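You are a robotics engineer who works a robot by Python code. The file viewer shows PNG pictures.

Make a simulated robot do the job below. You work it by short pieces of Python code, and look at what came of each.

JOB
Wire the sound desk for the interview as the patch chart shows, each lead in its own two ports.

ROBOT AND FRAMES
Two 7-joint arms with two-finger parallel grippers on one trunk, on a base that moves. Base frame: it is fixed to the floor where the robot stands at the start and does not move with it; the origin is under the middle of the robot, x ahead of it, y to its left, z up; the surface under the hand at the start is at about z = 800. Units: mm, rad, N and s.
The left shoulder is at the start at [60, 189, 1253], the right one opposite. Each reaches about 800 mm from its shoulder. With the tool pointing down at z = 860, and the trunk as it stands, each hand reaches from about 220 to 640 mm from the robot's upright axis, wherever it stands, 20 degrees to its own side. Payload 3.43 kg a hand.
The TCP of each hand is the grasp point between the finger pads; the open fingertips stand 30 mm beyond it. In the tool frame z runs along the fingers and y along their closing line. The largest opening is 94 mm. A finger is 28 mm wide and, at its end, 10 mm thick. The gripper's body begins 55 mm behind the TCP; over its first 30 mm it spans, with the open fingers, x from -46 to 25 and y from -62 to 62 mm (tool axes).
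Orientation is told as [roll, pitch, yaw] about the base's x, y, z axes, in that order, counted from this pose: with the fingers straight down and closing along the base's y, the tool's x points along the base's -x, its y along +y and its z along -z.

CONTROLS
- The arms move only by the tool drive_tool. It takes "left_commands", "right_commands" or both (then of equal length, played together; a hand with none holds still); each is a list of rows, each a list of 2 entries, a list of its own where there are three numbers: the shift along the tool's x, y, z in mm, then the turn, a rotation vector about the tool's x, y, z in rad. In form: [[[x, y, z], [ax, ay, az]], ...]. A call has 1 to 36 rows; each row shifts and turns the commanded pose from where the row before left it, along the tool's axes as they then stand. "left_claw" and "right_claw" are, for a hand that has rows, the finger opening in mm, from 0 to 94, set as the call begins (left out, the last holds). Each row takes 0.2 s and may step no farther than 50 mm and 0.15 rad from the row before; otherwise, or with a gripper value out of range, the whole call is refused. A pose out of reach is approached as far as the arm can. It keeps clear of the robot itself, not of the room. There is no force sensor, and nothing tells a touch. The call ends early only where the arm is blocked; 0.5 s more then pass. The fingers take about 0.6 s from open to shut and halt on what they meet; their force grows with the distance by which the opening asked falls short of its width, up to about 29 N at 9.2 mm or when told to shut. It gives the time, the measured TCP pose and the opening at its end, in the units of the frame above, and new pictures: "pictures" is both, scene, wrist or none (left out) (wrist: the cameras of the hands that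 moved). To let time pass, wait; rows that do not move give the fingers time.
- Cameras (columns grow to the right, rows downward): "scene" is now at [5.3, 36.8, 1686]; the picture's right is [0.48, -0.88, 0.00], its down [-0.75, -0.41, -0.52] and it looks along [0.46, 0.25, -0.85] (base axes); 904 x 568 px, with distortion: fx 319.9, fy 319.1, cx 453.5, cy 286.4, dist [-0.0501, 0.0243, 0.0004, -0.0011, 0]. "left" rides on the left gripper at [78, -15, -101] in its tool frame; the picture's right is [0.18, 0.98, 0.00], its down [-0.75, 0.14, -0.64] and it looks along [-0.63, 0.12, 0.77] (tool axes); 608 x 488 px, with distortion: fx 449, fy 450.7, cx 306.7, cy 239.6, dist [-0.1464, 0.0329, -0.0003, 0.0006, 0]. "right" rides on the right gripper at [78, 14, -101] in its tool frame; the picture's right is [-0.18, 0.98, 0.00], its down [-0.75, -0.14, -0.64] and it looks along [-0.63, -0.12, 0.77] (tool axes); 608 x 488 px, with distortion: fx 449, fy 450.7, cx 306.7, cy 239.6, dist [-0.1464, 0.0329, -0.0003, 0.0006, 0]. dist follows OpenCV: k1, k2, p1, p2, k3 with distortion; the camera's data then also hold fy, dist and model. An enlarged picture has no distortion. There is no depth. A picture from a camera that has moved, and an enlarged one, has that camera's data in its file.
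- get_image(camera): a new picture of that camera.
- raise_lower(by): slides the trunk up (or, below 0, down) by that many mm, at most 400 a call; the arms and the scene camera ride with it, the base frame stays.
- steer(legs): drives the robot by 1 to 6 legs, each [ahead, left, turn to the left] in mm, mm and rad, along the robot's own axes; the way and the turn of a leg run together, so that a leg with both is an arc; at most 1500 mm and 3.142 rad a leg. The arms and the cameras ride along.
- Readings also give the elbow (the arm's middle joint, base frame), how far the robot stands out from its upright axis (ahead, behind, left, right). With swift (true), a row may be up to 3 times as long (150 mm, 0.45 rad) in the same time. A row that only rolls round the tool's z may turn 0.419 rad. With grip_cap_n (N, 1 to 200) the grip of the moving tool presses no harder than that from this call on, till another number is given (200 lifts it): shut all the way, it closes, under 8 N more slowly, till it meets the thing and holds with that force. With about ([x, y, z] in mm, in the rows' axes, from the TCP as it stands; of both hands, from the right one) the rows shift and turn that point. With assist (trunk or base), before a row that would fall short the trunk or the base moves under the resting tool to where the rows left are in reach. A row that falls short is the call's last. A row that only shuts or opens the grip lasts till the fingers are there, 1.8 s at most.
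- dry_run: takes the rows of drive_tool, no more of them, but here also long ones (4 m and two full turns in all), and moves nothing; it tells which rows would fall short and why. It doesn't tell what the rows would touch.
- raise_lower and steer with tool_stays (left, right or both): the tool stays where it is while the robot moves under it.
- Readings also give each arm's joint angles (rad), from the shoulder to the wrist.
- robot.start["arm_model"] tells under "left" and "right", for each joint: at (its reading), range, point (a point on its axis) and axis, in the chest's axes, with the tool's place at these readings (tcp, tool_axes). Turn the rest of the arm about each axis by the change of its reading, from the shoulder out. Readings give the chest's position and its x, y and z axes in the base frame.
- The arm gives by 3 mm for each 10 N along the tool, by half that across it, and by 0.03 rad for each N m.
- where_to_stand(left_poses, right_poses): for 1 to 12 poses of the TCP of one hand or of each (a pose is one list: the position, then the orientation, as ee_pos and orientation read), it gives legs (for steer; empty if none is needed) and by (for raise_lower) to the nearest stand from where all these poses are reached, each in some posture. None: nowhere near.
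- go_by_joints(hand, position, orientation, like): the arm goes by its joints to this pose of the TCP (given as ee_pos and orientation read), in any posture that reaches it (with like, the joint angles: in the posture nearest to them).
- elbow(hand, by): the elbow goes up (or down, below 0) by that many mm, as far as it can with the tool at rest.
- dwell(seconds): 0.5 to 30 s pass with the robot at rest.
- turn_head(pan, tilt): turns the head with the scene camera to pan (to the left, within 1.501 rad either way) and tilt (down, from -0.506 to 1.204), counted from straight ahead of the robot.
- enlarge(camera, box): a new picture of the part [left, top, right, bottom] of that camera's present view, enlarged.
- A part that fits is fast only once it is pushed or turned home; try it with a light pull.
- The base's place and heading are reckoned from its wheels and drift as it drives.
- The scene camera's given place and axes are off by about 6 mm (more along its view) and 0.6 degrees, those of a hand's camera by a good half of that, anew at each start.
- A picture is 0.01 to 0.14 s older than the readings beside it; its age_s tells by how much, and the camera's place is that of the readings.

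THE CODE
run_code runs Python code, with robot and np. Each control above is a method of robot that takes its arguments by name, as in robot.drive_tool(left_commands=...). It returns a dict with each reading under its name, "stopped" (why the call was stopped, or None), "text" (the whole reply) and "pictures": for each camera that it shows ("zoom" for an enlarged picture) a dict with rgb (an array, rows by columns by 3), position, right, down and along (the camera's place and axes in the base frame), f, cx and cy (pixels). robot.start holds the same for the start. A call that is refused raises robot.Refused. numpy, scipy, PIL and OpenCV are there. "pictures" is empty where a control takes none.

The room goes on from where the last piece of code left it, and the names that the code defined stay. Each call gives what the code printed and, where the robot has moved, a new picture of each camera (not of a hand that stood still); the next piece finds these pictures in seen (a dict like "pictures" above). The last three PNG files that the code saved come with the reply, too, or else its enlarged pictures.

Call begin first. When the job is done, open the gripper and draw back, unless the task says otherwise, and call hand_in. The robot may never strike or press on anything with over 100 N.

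Request:
begin()

```text
The code runs in /workdir/runs/start0.
time_s: 0.0
left_ee_pos: [412.9, 428.9, 1098.2]
left_orientation: [-0.001, 0.002, -0.001]
left_width: 94.0
left_joint angles: [0.597, 0.574, 0.15, 1.677, 0.0, 0.738, -0.597]
left_elbow: [240.4, 311.0, 1483.7]
right_ee_pos: [349.9, 16.5, 1065.4]
right_orientation: [-0.002, 0.004, 0.001]
right_width: 93.8
right_joint angles: [-0.62, 0.403, 0.332, 1.911, 0.0, 0.496, 0.62]
right_elbow: [219.4, -76.3, 1494.7]
trunk travel left (down, up): [-825.0, 165.0]
robot x, y, heading: [-0.5, 2.1, 0.002]
stands out: [468.0, 230.0, 492.0, 279.0]
chest position: [1.5, 1.5, 1252.0]
chest axes: [[1.0, 0.0, -0.0014], [0.0, 1.0, -0.0013], [0.0014, 0.0013, 1.0]]
head pan, tilt: [0.503, 1.018]
at 0 s; pictures: scene, right, left
```

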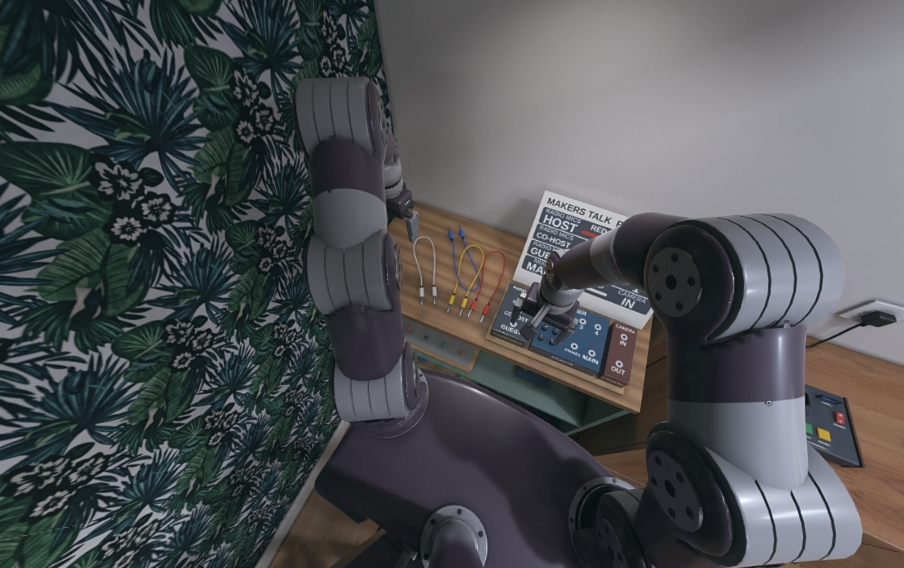

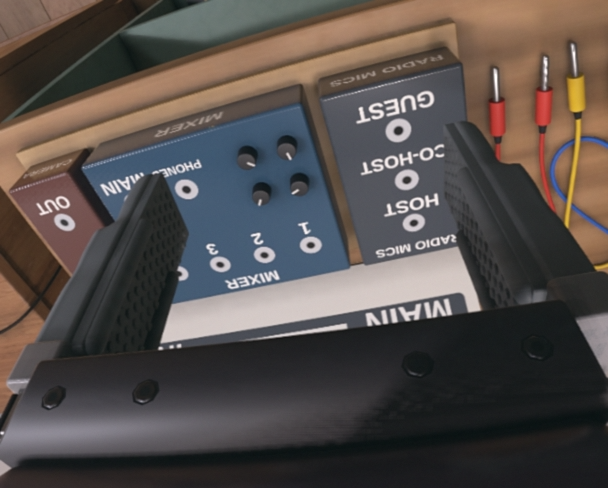

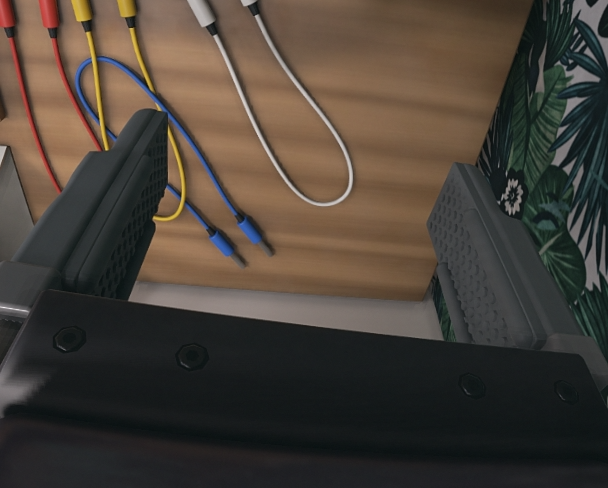

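```python
import json
print(robot.start.keys())
print(robot.start['text'])
print(robot.start['arm_model'])
for k,v in robot.start['pictures'].items():
    print(k,{a:b for a,b in v.items() if a!='rgb'})
r=robot.enlarge(camera='scene',box=[390,170,690,420])
print(r['text'])
print({a:b for a,b in r['pictures']['zoom'].items() if a!='rgb'})
```

```text
dict_keys(['stopped', 'text', 'time_s', 'left_ee_pos', 'left_orientation', 'left_width', 'left_joint angles', 'left_elbow', 'right_ee_pos', 'right_orientation', 'right_width', 'right_joint angles', 'right_elbow', 'trunk travel left (down, up)', 'robot x, y, heading', 'stands out', 'chest position', 'chest axes', 'head pan, tilt', 'pictures', 'arm_model'])
time_s: 0.0
left_ee_pos: [412.9, 428.9, 1098.2]
left_orientation: [-0.001, 0.002, -0.001]
left_width: 94.0
left_joint angles: [0.597, 0.574, 0.15, 1.677, 0.0, 0.738, -0.597]
left_elbow: [240.4, 311.0, 1483.7]
right_ee_pos: [349.9, 16.5, 1065.4]
right_orientation: [-0.002, 0.004, 0.001]
right_width: 93.8
right_joint angles: [-0.62, 0.403, 0.332, 1.911, 0.0, 0.496, 0.62]
right_elbow: [219.4, -76.3, 1494.7]
trunk travel left (down, up): [-825.0, 165.0]
robot x, y, heading: [-0.5, 2.1, 0.002]
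stands out: [468.0, 230.0, 492.0, 279.0]
chest position: [1.5, 1.5, 1252.0]
chest axes: [[1.0, 0.0, -0.0014], [0.0, 1.0, -0.0013], [0.0014, 0.0013, 1.0]]
head pan, tilt: [0.503, 1.018]
{'left': {'at': [0.59708, 0.57491, 0.1508, 1.67709, -0.00017, 0.73827, -0.59708], 'range': [[-2.25147, 2.25147], [-0.31416, 2.70526], [-0.45379, 1.65806], [0.03491, 2.56563], [-2.86234, 2.86234], [-2.00713, 0.95993], [-3.00197, 3.00197]], 'point': [[58.3, 187.3, -99.3], [58.2, 187.2, 0.7], [129.4, 235.5, 134.1], [237.8, 309.2, 230.1], [307.3, 356.5, 189.7], [409.9, 426.3, 53.9], [410.0, 426.4, -16.1]], 'axis': [[-0.0014, -0.0013, 1.0], [-0.5623, 0.8269, 0.0003], [-0.5623, 0.8269, 0.0003], [-0.5623, 0.8269, 0.0003], [-0.5579, -0.3796, 0.738], [-0.5622, 0.827, 0.0004], [-0.0018, -0.0017, 1.0]], 'slides': [False, False, False, False, False, False, False], 'tcp': [410.3, 426.6, -151.1], 'tool_axes': [[-1.0, 0.0001, -0.0018], [0.0001, 1.0, 0.0017], [0.0018, 0.0017, -1.0]]}, 'right': {'at': [-0.61872, 0.40317, 0.33144, 1.91044, 0.0, 0.49602, 0.61872], 'range': [[-2.25147, 2.25147], [-0.31416, 2.70526], [-0.45379, 1.65806], [0.03491, 2.56563], [-2.86234, 2.86234], [-2.00713, 0.95993], [-3.00197, 3.00197]], 'point': [[58.3, -190.4, -99.8], [58.2, -190.5, 0.2], [108.7, -154.6, 146.4], [216.2, -78.1, 241.2], [274.7, -36.4, 181.8], [346.3, 14.7, 20.2], [346.5, 14.8, -49.8]], 'axis': [[0.0014, 0.0013, -1.0], [-0.5801, 0.8146, 0.0002], [-0.5801, 0.8146, 0.0002], [-0.5801, 0.8146, 0.0002], [0.3893, 0.2775, -0.8783], [-0.5801, 0.8145, 0.0002], [0.0019, 0.0017, -1.0]], 'slides': [False, False, False, False, False, False, False], 'tcp': [346.7, 15.0, -184.8], 'tool_axes': [[-1.0, -0.0001, -0.0019], [-0.0001, 1.0, 0.0017], [0.0019, 0.0017, -1.0]]}}
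scene {'position': array([   5.3,   36.8, 1686. ]), 'right': array([ 4.816e-01, -8.764e-01,  5.000e-04]), 'down': array([-0.7461, -0.4103, -0.5244]), 'along': array([ 0.4598,  0.2522, -0.8515]), 'f': 319.9, 'cx': 453.5, 'cy': 286.4, 'fy': 319.1, 'dist': array([-0.0501,  0.0243,  0.0004, -0.0011,  0.    ]), 'model': 'radial', 'age_s': 0.015}
right {'position': array([ 272.5,   31.5, 1167.3]), 'right': array([ 0.1834,  0.983 , -0.0037]), 'down': array([ 0.7551, -0.1385,  0.6408]), 'along': array([ 0.6294, -0.1203, -0.7677]), 'f': 449.0, 'cx': 306.7, 'cy': 239.6, 'fy': 450.7, 'dist': array([-0.1464,  0.0329, -0.0003,  0.0006,  0.    ]), 'model': 'radial', 'age_s': 0.031}
left {'position': array([ 336.2,  415. , 1200.1]), 'right': array([-1.827e-01,  9.831e-01, -2.000e-04]), 'down': array([0.7538, 0.1402, 0.642 ]), 'along': array([ 0.6312,  0.1172, -0.7667]), 'f': 449.0, 'cx': 306.7, 'cy': 239.6, 'fy': 450.7, 'dist': array([-0.1464,  0.0329, -0.0003,  0.0006,  0.    ]), 'model': 'radial', 'age_s': 0.022}
2.22 times; it has an f, cx and cy of its own
{'position': array([   5.3,   36.8, 1686. ]), 'right': array([ 4.816e-01, -8.764e-01,  5.000e-04]), 'down': array([-0.7461, -0.4103, -0.5244]), 'along': array([ 0.4598,  0.2522, -0.8515]), 'f': 709.8, 'cx': 253.3, 'cy': 265.8, 'age_s': 0.015}
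at 0 s; pictures: 002_zoom.png
```

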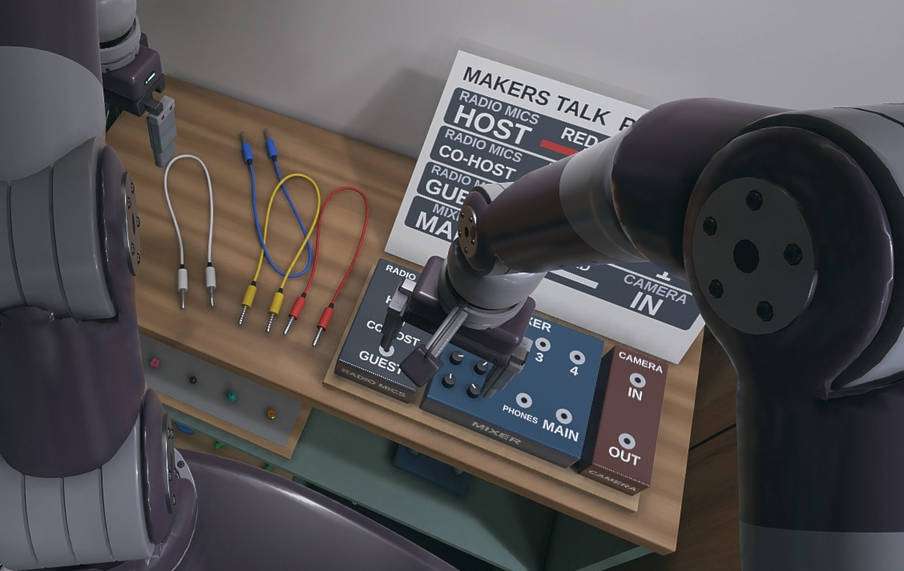

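```python
from scipy.spatial.transform import Rotation as Rot
import cv2, math
from PIL import Image
R0=np.diag([-1.,1,-1])
S={'last':robot.start}
def Rm(o): return Rot.from_euler('xyz',o).as_matrix()@R0
def Ori(R): return Rot.from_matrix(R@R0.T).as_euler('xyz')
def upd(r):
    if 'left_ee_pos' in r or 'right_ee_pos' in r:
        d=dict(S['last']); d.update(r); S['last']=d
    return r
def pose(h):
    r=S['last']; return np.array(r[h+'_ee_pos'],float),Rm(r[h+'_orientation'])
def rows_between(p0,Ra,p1,Rb,step=40,ang=0.13,n=None):
    rv=Rot.from_matrix(Ra.T@Rb).as_rotvec()
    if n is None:
        n=max(1,int(math.ceil(max(np.linalg.norm(p1-p0)/step,np.linalg.norm(rv)/ang))))
    rows=[];Rc=Ra.copy()
    for i in range(n):
        d=Rc.T@((p1-p0)/n)
        rows.append([d.tolist(),(rv/n).tolist()])
        Rc=Rc@Rot.from_rotvec(rv/n).as_matrix()
    return rows
def show(r,h=None):
    for hh in ([h] if h else ['left','right']):
        print(hh,r[hh+'_ee_pos'],r[hh+'_orientation'],'w',r[hh+'_width'],'q',r[hh+'_joint angles'])
    print('t',r['time_s'],'stopped',r['stopped'],'chest',r.get('chest position'))
p,R=pose('right')
rows=rows_between(p,R,np.array([330,-280,1100.]),R)
print(robot.dry_run(right_commands=rows)['text'])
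r=upd(robot.drive_tool(right_commands=rows)); print(r['text'])
r=robot.enlarge(camera='scene',box=[470,170,690,420])
```

```text
every row is in reach
time_s: 2.1
left_ee_pos: [412.8, 428.9, 1100.8]
left_orientation: [-0.001, 0.002, -0.001]
left_width: 94.0
left_joint angles: [0.599, 0.578, 0.15, 1.672, 0.002, 0.744, -0.599]
left_elbow: [241.1, 311.7, 1483.6]
right_ee_pos: [329.2, -277.2, 1100.1]
right_orientation: [0.005, 0.001, -0.001]
right_width: 93.8
right_joint angles: [0.323, 0.138, 0.37, 2.166, 0.01, 0.468, -0.332]
right_elbow: [180.0, -226.6, 1531.0]
right joints allow a turn about the tool's z of: [3.316, -2.618]
trunk travel left (down, up): [-825.0, 165.0]
robot x, y, heading: [-0.5, 2.1, 0.002]
stands out: [468.0, 230.0, 491.0, 340.0]
chest position: [2.1, -0.9, 1252.6]
chest axes: [[1.0, 0.0001, -0.0012], [-0.0001, 1.0, 0.0001], [0.0012, -0.0001, 1.0]]
head pan, tilt: [0.503, 1.018]
at 2 s; pictures: scene, right, 005_zoom.png
```

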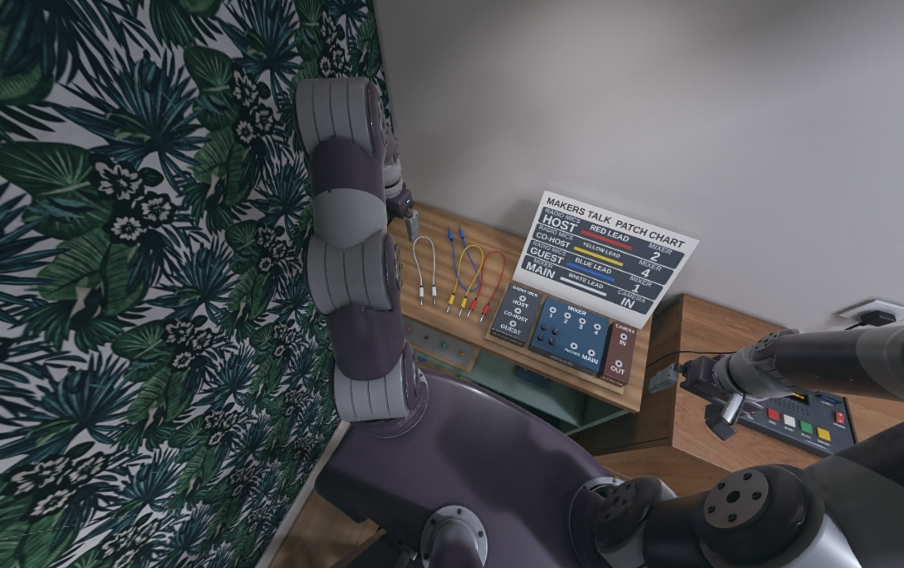

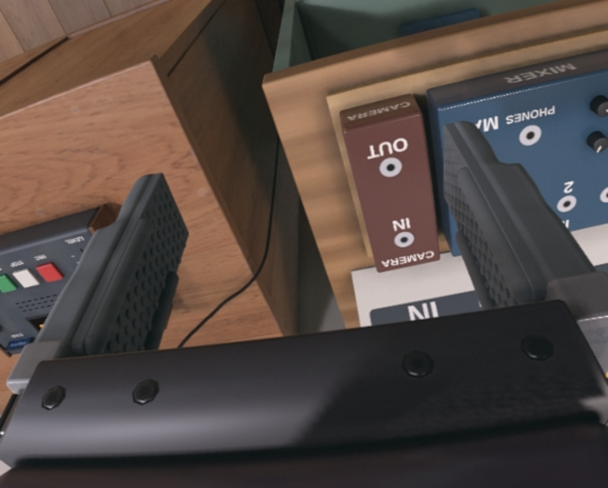

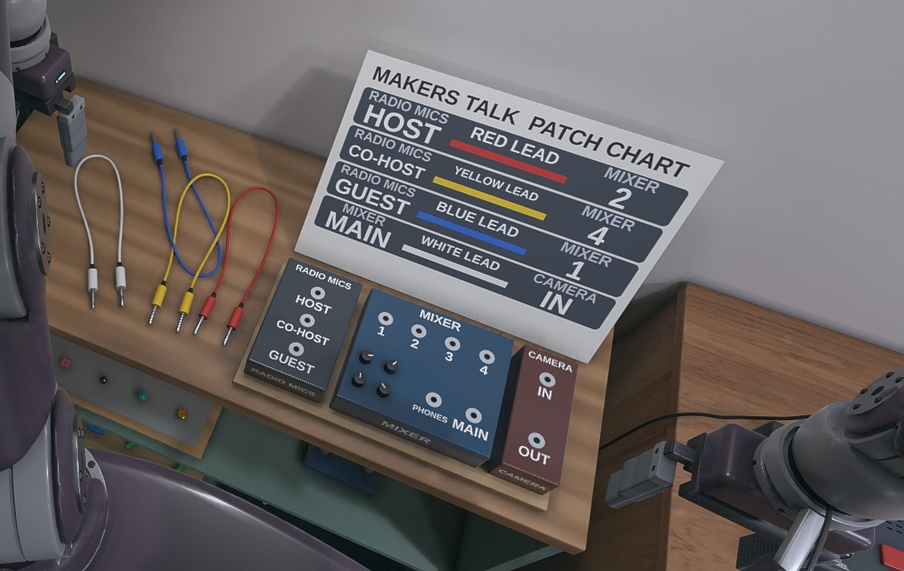

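```python
def ray(P,uv):
    uv=np.array(uv,float).reshape(-1,1,2)
    K=np.array([[P['f'],0,P['cx']],[0,P.get('fy',P['f']),P['cy']],[0,0,1]])
    d=np.array(P['dist'],float) if 'dist' in P else np.zeros(5)
    n=cv2.undistortPointsIter(uv,K,d,None,None,(cv2.TERM_CRITERIA_COUNT|cv2.TERM_CRITERIA_EPS,50,1e-9)).reshape(-1,2)
    v=n[:,0:1]*P['right']+n[:,1:2]*P['down']+P['along']
    return v/np.linalg.norm(v,axis=1,keepdims=True)
def onz(P,uv,z):
    v=ray(P,uv); t=(z-P['position'][2])/v[:,2]
    return P['position']+v*t[:,None]
def proj(P,X):
    X=np.array(X,float).reshape(-1,3)-P['position']
    c=np.stack([X@P['right'],X@P['down'],X@P['along']],1)
    K=np.array([[P['f'],0,P['cx']],[0,P.get('fy',P['f']),P['cy']],[0,0,1]])
    d=np.array(P['dist'],float) if 'dist' in P else np.zeros(5)
    return cv2.projectPoints(c,np.zeros(3),np.zeros(3),K,d)[0].reshape(-1,2)
def tri(obs):
    A=np.zeros((3,3));b=np.zeros(3);L=[]
    for P,uv in obs:
        v=ray(P,uv)[0];M=np.eye(3)-np.outer(v,v);A+=M;b+=M@P['position'];L.append((M,P['position']))
    X=np.linalg.solve(A,b)
    return X.round(1),[round(float(np.linalg.norm(M@(X-p))),1) for M,p in L]
np.set_printoptions(suppress=True,precision=3,linewidth=150)
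Z=r['pictures']['zoom']; Pr0=robot.start['pictures']['right']; Pl0=robot.start['pictures']['left']; Pr1=seen['right']
print('HOST',tri([(Z,(318,293)),(Pr0,(413,222))]))
print('COHOST',tri([(Z,(307,320)),(Pr0,(406,180))]))
print('GUEST',tri([(Z,(296,349)),(Pr0,(398,130))]))
print('1',tri([(Z,(385,319)),(Pr0,(310,245))]))
print('2',tri([(Z,(418,331)),(Pr0,(264,255)),(Pr1,(566,204))]))
print('3',tri([(Z,(452,344)),(Pr0,(220,265))]))
print('PH',tri([(Z,(433,400)),(Pr0,(187,189)),(Pr1,(530,135))]))
print('OUT',tri([(Z,(536,440)),(Pr0,(64,222)),(Pr1,(390,167))]))
print('IN',tri([(Z,(546,380)),(Pr1,(403,239))]))
print('blue tips',tri([(Z,(152,131)),(Pl0,(270,253))]),tri([(Z,(175,128)),(Pl0,(243,265))]))
print('red tips',tri([(Z,(224,346)),(Pr0,(495,67))]),tri([(Z,(195,335)),(Pr0,(546,56))]))
print(onz(Z,[(93,308),(93,268),(121,306),(151,324),(179,333),(50,330),(585,553),(80,82),(366,50),(295,250),(592,362)],800))
z1=robot.enlarge(camera='scene',box=[405,215,525,335])['pictures']['zoom']
z2=robot.enlarge(camera='scene',box=[480,270,650,400])['pictures']['zoom']
```

```text
HOST (array([496.7,  75.7, 888.8]), [2.6, 2.6])
COHOST (array([454.7,  72.4, 889.5]), [3.8, 3.8])
GUEST (array([438.9,  73.3, 837.9]), [4.1, 4.1])
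1 (array([487.7,  -8.2, 910.9]), [1.2, 1.2])
2 (array([530.3, -57.6, 861.5]), [7.5, 2.9, 4.7])
3 (array([512.3, -92.7, 887.3]), [4.1, 4.1])
PH (array([ 450.2, -103.3,  858.7]), [7.9, 3.4, 4.5])
OUT (array([ 460. , -226.7,  860.5]), [8.4, 3.6, 4.9])
IN (array([ 538.6, -219.1,  864.6]), [7.1, 7.1])
blue tips (array([694.5, 437.6, 806. ]), [4.5, 4.5]) (array([719.6, 407.8, 805.5]), [3.9, 3.9])
red tips (array([420.6, 167.1, 784.8]), [3.3, 3.3]) (array([413.6, 209.2, 791.7]), [3.7, 3.7])
[[ 373.909  352.525  800.   ]
 [ 430.411  387.56   800.   ]
 [ 395.753  319.429  800.   ]
 [ 391.348  268.168  800.   ]
 [ 397.87   227.314  800.   ]
 [ 315.652  386.618  800.   ]
 [ 374.529 -325.539  800.   ]
 [ 743.671  608.476  800.   ]
 [1060.518  199.087  800.   ]
 [ 601.753  140.774  800.   ]
 [ 628.514 -283.113  800.   ]]
at 2 s; pictures: 007_zoom.png, 008_zoom.png
```

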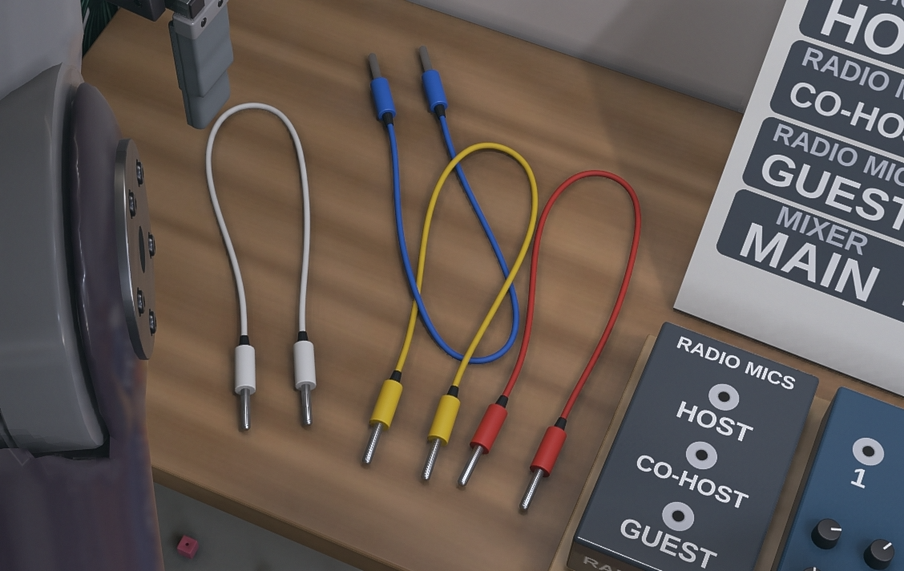

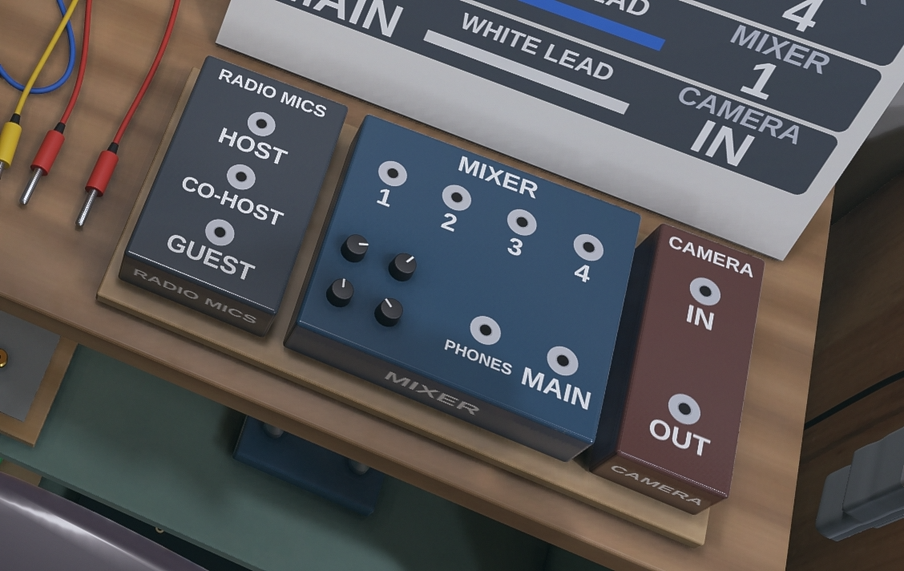

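```python
CMD={h:pose(h) for h in ['left','right']}
def move(h,p1,R1=None,claw=None,step=40,ang=0.13,n=None,pics=None,check=True,**kw):
    p0,Ra=pose(h)
    if R1 is None: R1=Ra
    R1=np.array(R1)
    if R1.shape==(3,): R1=Rm(R1)
    rows=rows_between(p0,Ra,np.array(p1,float),R1,step,ang,n)
    out=None
    for i in range(0,len(rows),36):
        a={h+'_commands':rows[i:i+36]}
        if check:
            t=robot.dry_run(**a)['text']
            if 'every row is in reach' not in t:
                print('DRY:',t); return None
        if claw is not None: a[h+'_claw']=claw
        if pics: a['pictures']=pics
        out=upd(robot.drive_tool(**a,**kw))
        if out['stopped']: print('STOPPED',out['stopped']); break
    return out
def snap(h):
    r=robot.get_image(camera=h); P=r['pictures'][h]
    if h!='scene':
        P['tcp'],P['R']=pose(h); P['hand']=h
    return P
def mosaic(ims,name,cols=2):
    ims=[i['rgb'] if isinstance(i,dict) else i for i in ims]
    H=max(i.shape[0] for i in ims);W=max(i.shape[1] for i in ims)
    rows=(len(ims)+cols-1)//cols
    M=np.zeros((H*rows,W*cols,3),np.uint8)
    for k,i in enumerate(ims):
        M[(k//cols)*H:(k//cols)*H+i.shape[0],(k%cols)*W:(k%cols)*W+i.shape[1]]=i
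    Image.fromarray(M).save(name)
VR=[]
for p,o in [((400,-150,1020),(0,0,0)),((420,-60,1000),(0,0.1,0.0)),((430,20,1000),(0,0,0.2)),((450,-100,1010),(0,0,0.9))]:
    r=move('right',p,o)
    if r is None: break
    show(r,'right'); VR.append(snap('right'))
mosaic(VR,'m.png')
z=robot.enlarge(camera='scene',box=[440,235,500,305])
```

```text
right [399.1, -153.5, 1021.7] [-0.005, 0.001, 0.001] w 93.8 q [-0.106, 0.452, 0.431, 1.909, -0.014, 0.351, 0.12]
t 4.2 stopped None chest [2.0, 0.7, 1253.2]
right [420.6, -61.1, 1000.0] [-0.001, 0.096, 0.001] w 93.8 q [-0.325, 0.654, 0.365, 1.674, 0.056, 0.541, 0.274]
t 5.4 stopped None chest [2.0, 0.9, 1253.2]
right [428.3, 19.3, 997.4] [0.003, 0.004, 0.201] w 93.8 q [-0.513, 0.709, 0.34, 1.578, 0.009, 0.515, 0.304]
t 6.5 stopped None chest [2.0, 1.0, 1253.2]
right [452.7, -98.1, 1013.0] [0.0, 0.002, 0.901] w 93.8 q [-0.227, 0.618, 0.37, 1.667, -0.002, 0.489, -0.672]
t 8.2 stopped None chest [2.2, 0.3, 1253.2]
at 8 s; pictures: scene, right, m.png
```

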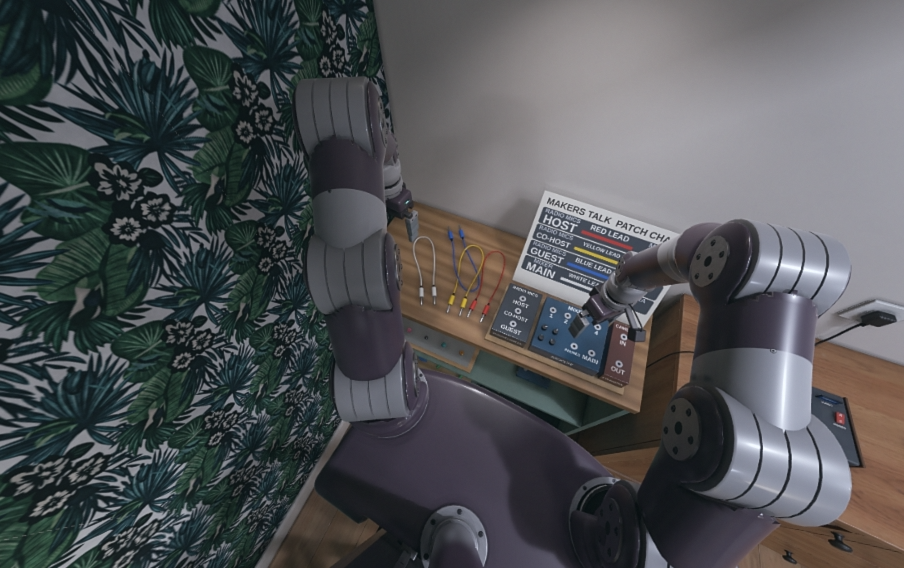

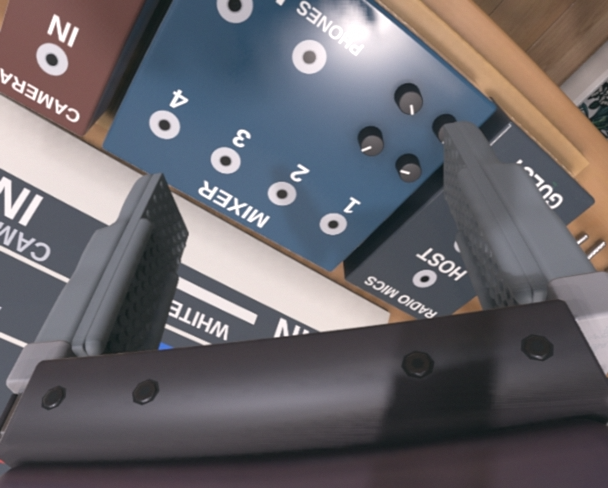

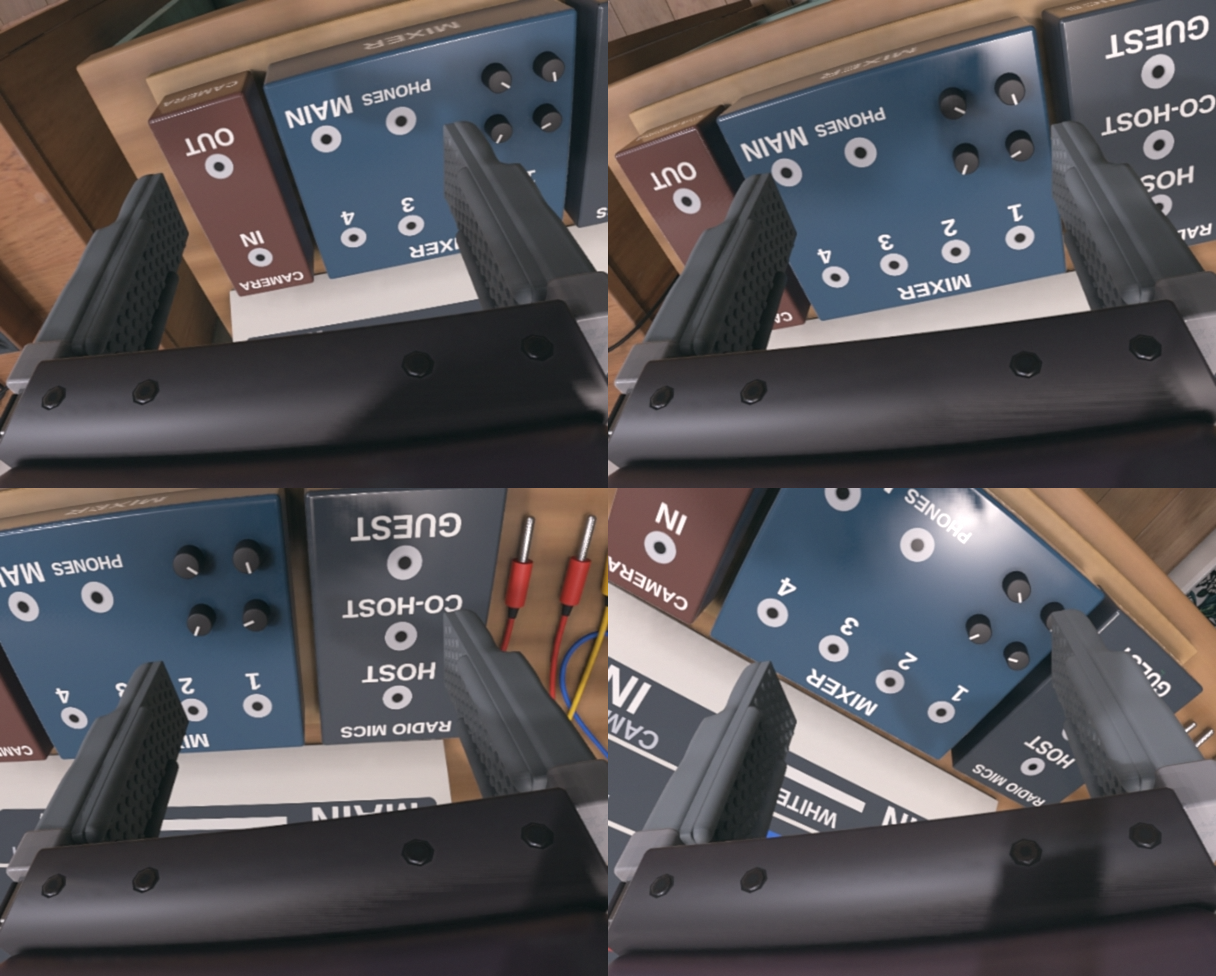

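```python
for p,o in [((440,-130,1000),(0,0,-0.8)),((470,-40,980),(0,0.35,-0.3)),((400,-120,960),(0,-0.3,0.1)),((430,20,960),(0,-0.2,0.1)),((430,-40,960),(0.3,0,0.1)),((430,-90,960),(-0.3,0,0.1)),((450,-170,950),(0,0,0.1))]:
    r=move('right',p,o)
    if r is None: continue
    show(r,'right'); VR.append(snap('right'))
mosaic(VR[4:],'m.png',3)
for P in VR:
    print(P['R'].T@(P['position']-P['tcp']), P['R'].T@P['along'],P['R'].T@P['right'])
```

```text
right [439.8, -128.5, 999.0] [0.002, -0.004, -0.801] w 93.8 q [-0.157, 0.59, 0.428, 1.712, -0.005, 0.408, 0.963]
t 11.4 stopped None chest [2.0, 0.6, 1253.2]
right [470.3, -40.0, 979.0] [-0.004, 0.344, -0.315] w 93.8 q [-0.26, 1.031, 0.138, 1.311, 0.22, 0.967, 0.421]
t 12.9 stopped None chest [2.3, 0.9, 1253.5]
right [399.4, -122.1, 962.2] [0.003, -0.301, 0.1] w 93.8 q [-0.209, -0.003, 1.419, 1.389, -0.641, 0.047, 0.744]
t 15.3 stopped None chest [1.6, 0.6, 1253.3]
right [431.3, 21.5, 959.1] [-0.001, -0.196, 0.101] w 93.8 q [-0.557, 0.475, 0.935, 1.265, -0.298, 0.298, 0.737]
t 17.3 stopped None chest [1.7, 1.9, 1254.2]
right [427.8, -38.7, 960.4] [0.297, -0.008, 0.097] w 93.8 q [-0.237, 0.433, 1.007, 1.239, 0.649, 0.497, -0.443]
t 19.1 stopped None chest [1.8, 1.6, 1254.2]
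right [431.0, -89.8, 960.4] [-0.298, 0.002, 0.1] w 93.8 q [-0.41, 0.548, 0.845, 1.29, -0.503, 0.616, 0.745]
t 20.5 stopped None chest [1.8, 2.1, 1254.3]
right [448.9, -171.1, 948.8] [0.0, -0.003, 0.099] w 93.8 q [-0.044, 0.571, 0.77, 1.398, 0.002, 0.398, -0.056]
t 21.7 stopped None chest [1.6, 1.4, 1254.2]
[  76.886   14.969 -101.499] [-0.631 -0.12   0.767] [-0.186  0.982  0.001]
[  78.265   14.668 -100.375] [-0.631 -0.121  0.766] [-0.187  0.982  0.002]
[  76.783   14.642 -101.65 ] [-0.63  -0.118  0.767] [-0.185  0.983 -0.   ]
[ 78.295  14.052 -99.144] [-0.63  -0.118  0.767] [-0.185  0.983 -0.   ]
[  77.395   14.05  -100.182] [-0.631 -0.12   0.767] [-0.185  0.983  0.002]
[  77.762   12.664 -101.574] [-0.631 -0.119  0.766] [-0.184  0.983  0.002]
[  77.668   13.881 -101.448] [-0.63  -0.117  0.768] [-0.183  0.983 -0.   ]
[  78.966   14.466 -101.027] [-0.631 -0.118  0.767] [-0.185  0.983 -0.001]
[  77.722   14.111 -101.018] [-0.632 -0.117  0.766] [-0.181  0.984  0.   ]
[ 76.378  14.239 -99.828] [-0.63  -0.117  0.768] [-0.183  0.983 -0.001]
[  77.088   14.018 -101.832] [-0.63  -0.12   0.767] [-0.185  0.983  0.001]
at 22 s; pictures: scene, right, m.png
```

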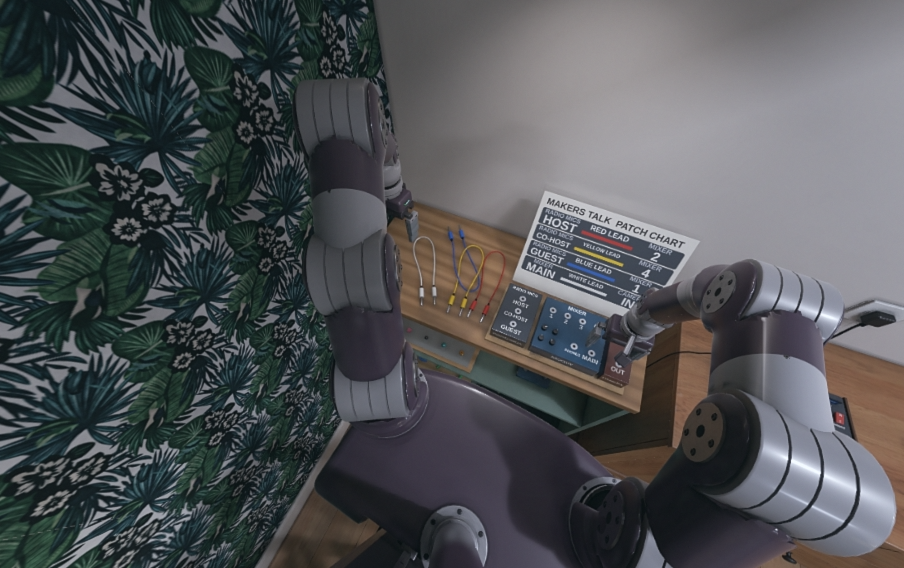

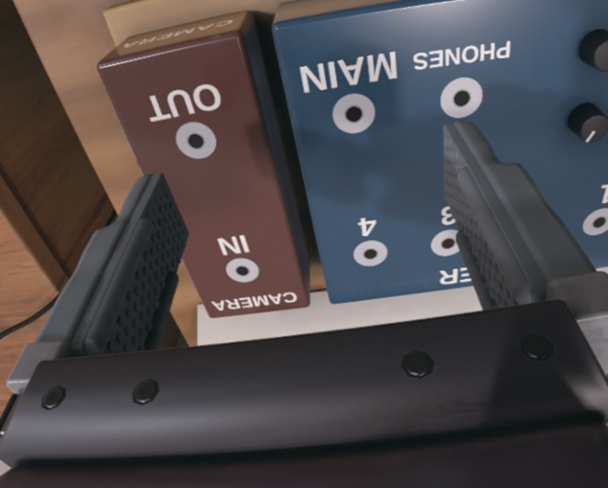

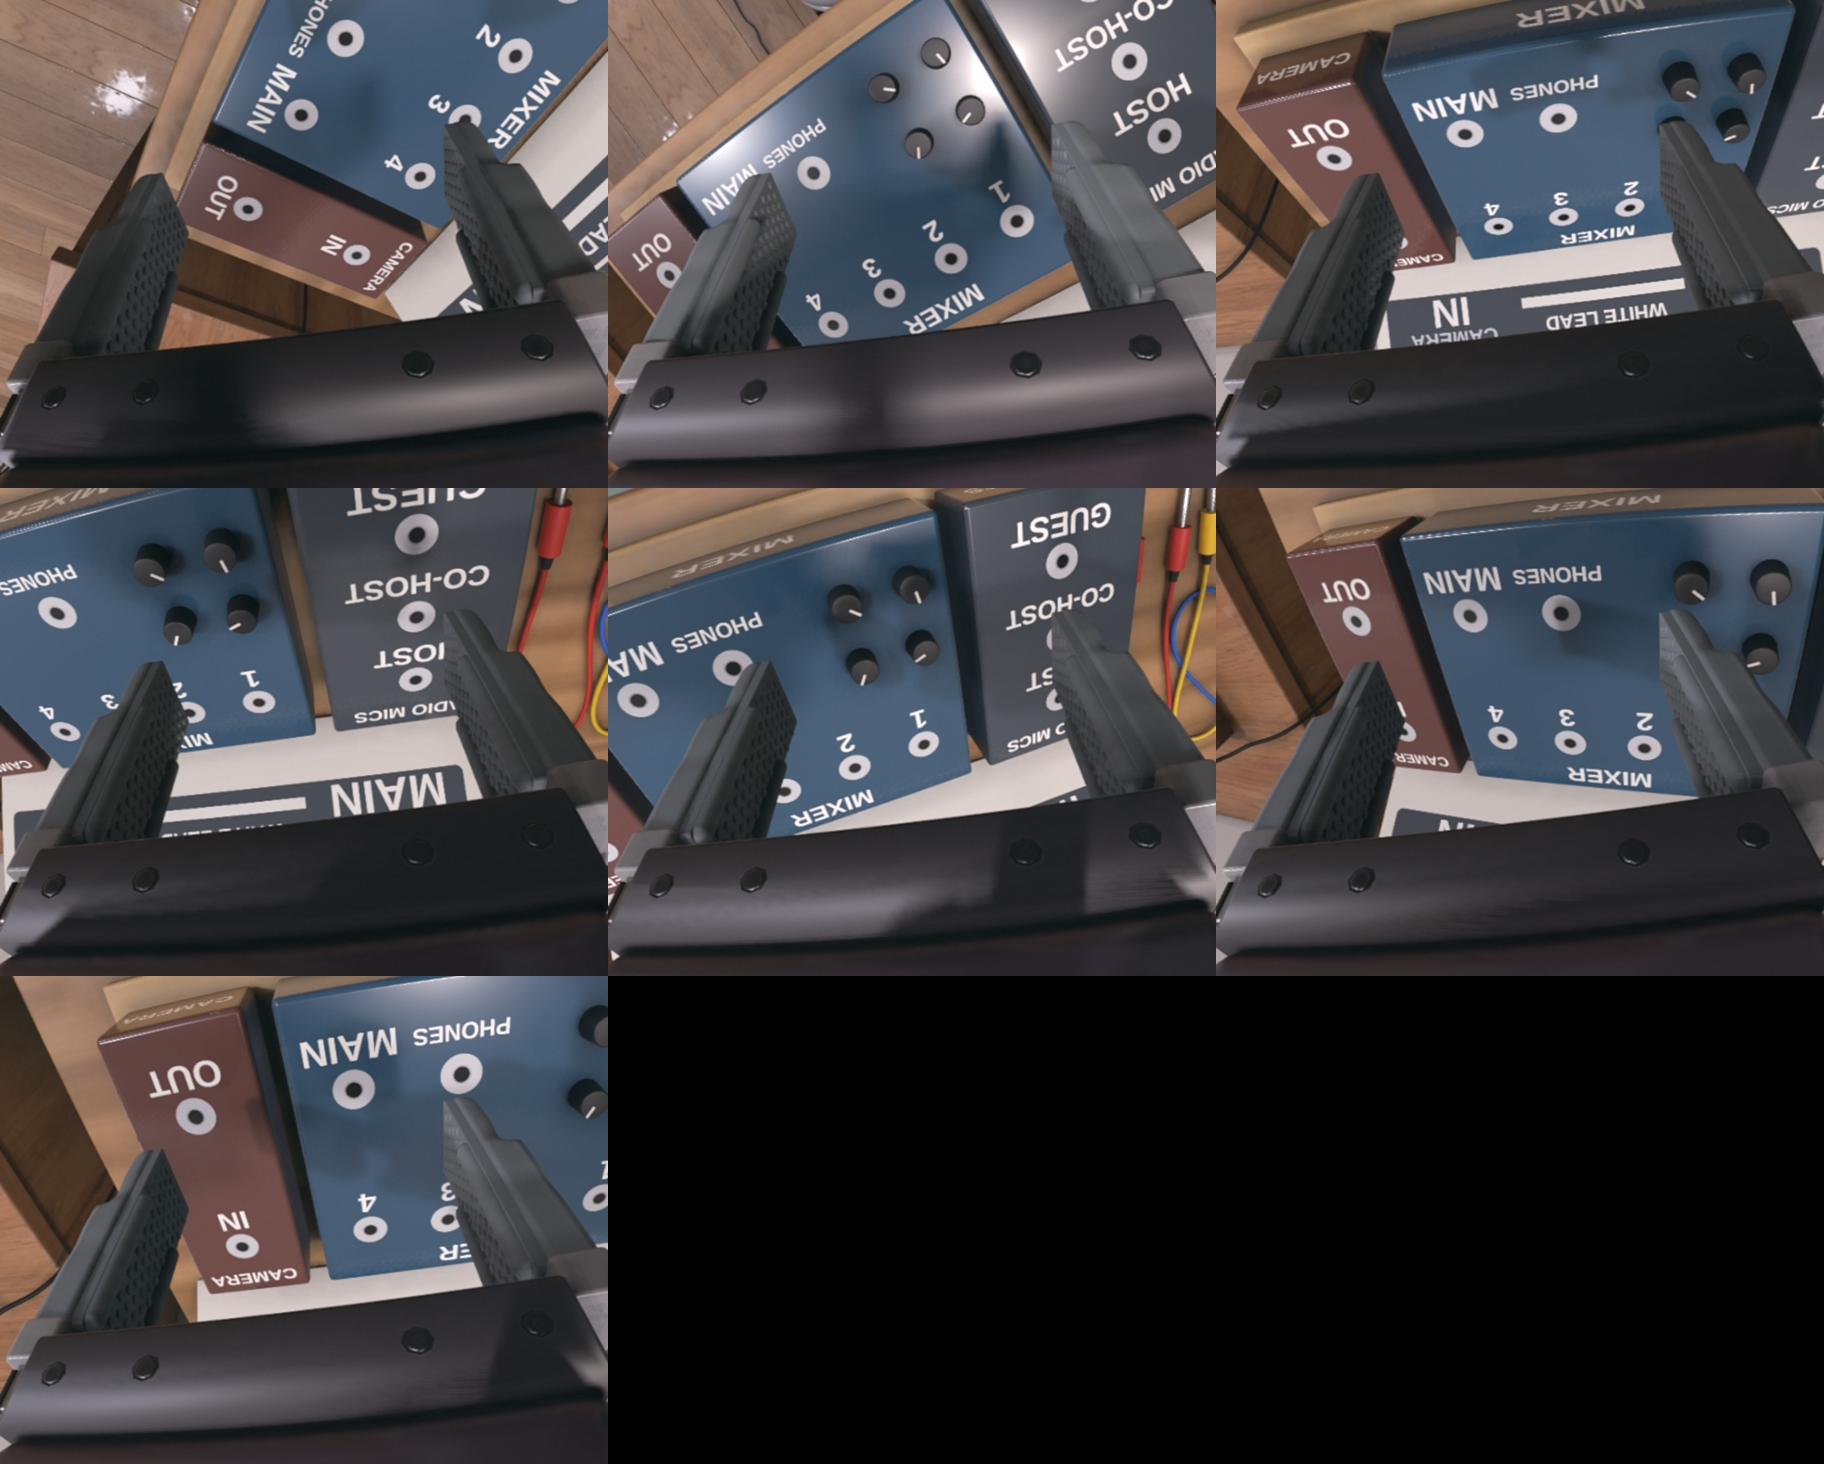

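```python
from scipy.optimize import least_squares
from scipy import ndimage as ndi
def rings(P,up=3,amin=150,amax=6000):
    g=P['rgb'].astype(np.float32).min(axis=2)
    g=cv2.resize(g,None,fx=up,fy=up,interpolation=cv2.INTER_CUBIC); g=cv2.GaussianBlur(g,(0,0),1.5)
    res=[]
    for th in (90,105,120,135,150,165):
        m=(g>th).astype(np.uint8)
        cs,hi=cv2.findContours(m,cv2.RETR_CCOMP,cv2.CHAIN_APPROX_NONE)
        if hi is None: continue
        for i,c in enumerate(cs):
            if hi[0][i][3]!=-1 or hi[0][i][2]==-1 or len(c)<30: continue
            A=cv2.contourArea(c)/up**2
            if not amin<A<amax: continue
            e=cv2.fitEllipse(c); Ae=math.pi*e[1][0]*e[1][1]/4/up**2
            pts=c.reshape(-1,2)-np.array(e[0]); t=math.radians(e[2])
            q=pts@np.array([[math.cos(t),-math.sin(t)],[math.sin(t),math.cos(t)]])
            rr=np.hypot(q[:,0]/(e[1][0]/2),q[:,1]/(e[1][1]/2))
            if rr.std()>0.018: continue
            ch=cs[hi[0][i][2]]
            Ai=cv2.contourArea(ch)/up**2
            if not 0.04<Ai/A<0.24: continue
            res.append([(e[0][0]+.5)/up-.5,(e[0][1]+.5)/up-.5,max(e[1])/up,min(e[1])/up,math.sqrt(Ai/A)])
    out=[]
    res=np.array(res).reshape(-1,5)
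    while len(res):
        d=np.linalg.norm(res[:,:2]-res[0,:2],axis=1)<3
        out.append(np.median(res[d],axis=0)); res=res[~d]
    return np.array(out).reshape(-1,5)
PORT0={'HOST':(522,78),'COHOST':(475,74),'GUEST':(430,71),'1':(527,-15),'2':(530,-58),'3':(533,-100),'4':(537,-145),'PH':(450,-103),'MAIN':(453,-150),'IN':(540,-219),'OUT':(460,-226)}
names=list(PORT0)
def match(P,PORT,z=858,tol=20):
    o={}
    for e in rings(P):
        X=onz(P,e[:2],z)[0]
        d=[np.linalg.norm(X[:2]-np.array(PORT[n])[:2]) for n in names]
        if min(d)<tol: o[names[int(np.argmin(d))]]=e
    return o
OB=[match(P,PORT0) for P in VR]
for o in OB: print({k:v[:2].round(1).tolist() for k,v in o.items()})
for n in names:
    ob=[(P,o[n][:2]) for P,o in zip(VR,OB) if n in o]
    if len(ob)>1: print(n,tri(ob))
```

```text
{'IN': [259.9, 256.8], '4': [353.2, 237.0], '3': [410.7, 224.9], 'OUT': [218.7, 165.9], 'MAIN': [325.8, 138.4], 'PH': [400.6, 120.4]}
{'4': [227.1, 276.5], '3': [285.6, 264.1], '2': [347.4, 250.9], '1': [411.5, 237.1], 'OUT': [78.5, 200.6], 'MAIN': [178.3, 172.0], 'PH': [252.1, 151.9], 'COHOST': [550.2, 144.1], 'GUEST': [549.6, 70.8]}
{'4': [73.8, 229.5], '1': [257.0, 217.3], 'HOST': [406.2, 183.7], 'COHOST': [385.8, 118.3], 'MAIN': [23.1, 118.1], 'PH': [96.8, 108.8], 'GUEST': [404.4, 74.3]}
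{'HOST': [424.3, 278.1], '1': [332.7, 223.5], '2': [281.4, 193.2], '3': [225.2, 160.0], '4': [164.2, 124.2], 'IN': [51.7, 58.9]}
{'IN': [356.2, 254.6], 'OUT': [247.5, 208.5], '4': [419.7, 175.6], 'MAIN': [300.9, 114.3], '2': [514.9, 55.3], 'PH': [345.2, 37.9]}
{'4': [225.0, 324.3], '3': [281.2, 292.8], '2': [342.6, 258.0], '1': [408.8, 220.8], 'HOST': [555.9, 135.4], 'PH': [205.3, 172.3], 'COHOST': [520.9, 61.0]}
{'4': [282.1, 225.7], '3': [347.1, 216.4], '2': [413.2, 206.9], 'OUT': [120.1, 128.2], 'MAIN': [248.7, 133.2], 'PH': [341.9, 117.6]}
{'4': [64.8, 243.1], '1': [258.6, 213.5], 'HOST': [424.7, 164.8], 'COHOST': [396.6, 98.5], 'PH': [57.0, 124.3], 'GUEST': [416.5, 45.5]}
{'2': [246.3, 279.0], '1': [315.2, 255.6], 'MAIN': [29.8, 211.8], 'GUEST': [453.5, 72.5]}
{'2': [428.1, 259.3], '3': [354.0, 254.2], '4': [286.4, 249.5], 'OUT': [140.2, 132.6], 'MAIN': [254.1, 127.5], 'PH': [344.5, 124.4]}
{'IN': [242.0, 269.7], '4': [370.0, 252.8], 'OUT': [195.5, 139.9], 'MAIN': [353.3, 113.1], 'PH': [461.0, 97.0]}
HOST (array([519.9,  88.1, 844.4]), [6.8, 9.2, 7.5, 3.0])
COHOST (array([470.8,  71.8, 850.2]), [10.2, 8.2, 4.3, 6.2])
GUEST (array([432.9,  73.4, 856.2]), [1.3, 0.6, 0.4, 0.5])
1 (array([524.9, -13. , 865.3]), [1.3, 2.2, 1.2, 3.0, 1.7, 0.6])
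2 (array([526.1, -57.5, 868. ]), [0.9, 2.2, 3.7, 0.1, 1.2, 1.2, 1.3])
3 (array([531.7, -99.8, 866.6]), [2.7, 0.2, 2.3, 1.1, 1.1, 1.3])
4 (array([ 537.3, -143. ,  864.4]), [2.3, 0.3, 2.9, 3.4, 4.5, 1.9, 0.7, 1.6, 1.4, 1.8])
PH (array([ 450.9, -103.2,  861.6]), [1.4, 0.2, 2.7, 4.3, 1.9, 0.5, 1.4, 1.0, 1.3])
MAIN (array([ 455.8, -151.6,  861. ]), [1.2, 0.5, 2.2, 4.7, 0.4, 1.5, 1.3, 1.2])
IN (array([ 535.8, -213.2,  875.3]), [2.2, 3.6, 1.0, 1.4])
OUT (array([ 464.1, -229.7,  852.6]), [3.4, 2.3, 5.7, 11.7, 3.8, 3.8])
at 22 s; pictures: none, as the robot has not moved
```

```python
def match(P,PORT,z=860,tol=14,verbose=False):
    o={};best={}
    for e in rings(P):
        X=onz(P,e[:2],z)[0]
        dep=(X-P['position'])@P['along']
        D=e[2]*dep/P['f']
        d=[np.linalg.norm(X[:2]-np.array(PORT[n])[:2]) for n in names]
        if verbose: print(names[int(np.argmin(d))],round(min(d),1),round(D,1),e.round(2))
        n=names[int(np.argmin(d))]
        if min(d)<tol and D>17.5 and min(d)<best.get(n,99): o[n]=e;best[n]=min(d)
    return o
match(VR[2],PORT0,verbose=True)
OB=[match(P,PORT0) for P in VR]
def camR(P): return np.stack([P['right'],P['down'],P['along']],1)
def ortho(M):
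    U,_,V=np.linalg.svd(M); return U@V
def corr(P,c):
    Q=dict(P); Rc=ortho(camR(P)); Q['position']=P['position']+Rc@c[:3]
    Rn=Rc@Rot.from_rotvec(c[3:6]).as_matrix(); Q['right'],Q['down'],Q['along']=Rn.T
    return Q
def resid(x,ret=False):
    X=x[:33].reshape(11,3); c=x[33:39]; pv=x[39:].reshape(-1,6); r=[]
    for P,o,d in zip(VR,OB,pv):
        Q=corr(P,c+d)
        for n,e in o.items(): r+=list((proj(Q,X[names.index(n)])[0]-e[:2])/0.25)
    if ret: return np.array(r)*0.25
    r+=list(c[:3]/3)+list(c[3:]/0.006)
    r+=list((pv[:,:3]/0.6).ravel())+list((pv[:,3:]/0.002).ravel())
    return np.array(r)
x0=np.r_[np.array([list(PORT0[n])+[860] for n in names]).ravel(),np.zeros(6+6*len(VR))]
sol=least_squares(resid,x0,loss='soft_l1',x_scale='jac')
x=sol.x; print('rms',resid(x,True).std(),np.abs(resid(x,True)).max())
for n,X in zip(names,x[:33].reshape(11,3)): print(n,X.round(1))
print('c',x[33:39]); print(x[39:].reshape(-1,6)*[1,1,1,1000,1000,1000])
cov=np.linalg.inv(sol.jac.T@sol.jac); print(np.sqrt(np.diag(cov))[[0,1,2,33,34,35,36,37,38]])
```

```text
4 5.1 19.2 [ 73.8  229.53  28.3   19.44   0.39]
1 4.5 19.4 [257.04 217.34  29.11  23.54   0.39]
HOST 2.8 19.6 [396.91 208.92  29.85  23.54   0.39]
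COHOST 3.3 19.3 [400.44 147.67  32.57  27.93   0.4 ]
MAIN 3.9 19.2 [ 23.14 118.1   34.38  25.22   0.39]
PH 3.0 19.2 [ 96.84 108.76  34.69  27.88   0.4 ]
GUEST 2.8 19.4 [404.36  74.31  36.77  32.96   0.4 ]
HOST 20.8 13.3 [406.18 183.67  21.14  17.8    0.48]
COHOST 18.7 11.7 [385.84 118.31  20.73  18.76   0.48]
rms 0.0650847909322468 0.3879477217474232
HOST [514.8  81.8 859.6]
COHOST [469.9  77.7 859.6]
GUEST [425.3  74.  858.9]
1 [523.3 -10.8 859.7]
2 [527.1 -54.7 860. ]
3 [531.  -98.5 860.2]
4 [ 534.9 -142.3  860.2]
PH [ 445.9 -101.2  860.2]
MAIN [ 450.4 -149.9  860.2]
IN [ 541.7 -216.9  860.4]
OUT [ 457.1 -224.5  860.4]
c [ 0.922 -1.779 -4.439  0.011  0.001 -0.002]
[[ 0.065 -0.21   0.151  0.651  0.484 -0.822]
 [ 0.11   0.113  0.636  0.165  0.412 -0.872]
 [-0.124 -0.337 -0.325  0.41  -0.183 -0.475]
 [ 0.369  0.537 -0.301 -1.695  0.202  1.32 ]
 [-0.133  0.314 -0.131 -1.034  0.382 -0.337]
 [ 0.556  0.687 -1.286 -0.831  2.347 -0.048]
 [ 0.023  0.109  0.835 -0.062 -0.13   0.443]
 [-0.356 -0.123  0.894  0.338  0.008 -0.793]
 [-0.264 -0.269 -0.068  0.594 -0.847  0.447]
 [ 0.053 -0.033 -1.133  0.361 -2.071  0.867]
 [-0.14  -1.034  0.161  1.464 -0.33   0.137]]
[1.    1.031 1.682 0.78  1.235 1.3   0.003 0.003 0.003]
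at 22 s; pictures: none, as the robot has not moved
```

```python
PORT={n:X.copy() for n,X in zip(names,x[:33].reshape(11,3))}
CAL={'right':x[33:39].copy()}
move('right',(400,-200,1050),(0,0,0)); move('right',(330,-290,1100),(0,0,0))
VL=[]
for p,o in [((430,370,960),(0,0,0.2)),((430,220,940),(0,0,0.1)),((540,270,960),(0,0,0.1)),((630,380,940),(0,0,0.3))]:
    r=move('left',p,o)
    if r is None: continue
    upd(robot.dwell(seconds=0.5)); show(r,'left'); VL.append(snap('left'))
mosaic(VL,'m.png')
```

```text
left [426.7, 367.7, 958.7] [0.0, 0.0, 0.204] w 94.0 q [0.456, 0.791, 0.34, 1.62, 0.0, 0.389, -0.255]
t 26.0 stopped None chest [1.3, -0.0, 1253.1]
left [430.5, 217.1, 940.5] [0.004, -0.006, 0.104] w 94.0 q [0.077, 0.747, 0.426, 1.716, -0.012, 0.244, 0.037]
t 27.8 stopped None chest [3.4, -2.3, 1253.2]
left [539.9, 272.1, 962.1] [-0.001, 0.003, 0.093] w 94.0 q [0.175, 1.002, 0.209, 1.281, 0.005, 0.651, -0.086]
t 29.4 stopped None chest [2.5, 0.7, 1252.3]
DRY: left hand would fall short: row 3, 4 (row 3: joint 6 at its end (1 is at the shoulder); short by 14.0 mm and 0.017 rad; no clear posture reaches the last pose from here; it does with the base 100.0 mm ahead and 0.0 to the left; it does with the tool turned by [0.471, -0.244, 0.0] rad about the base axes; with assist the robot looks for a place from which the rows are in reach)
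at 30 s; pictures: scene, right, left, m.png
```

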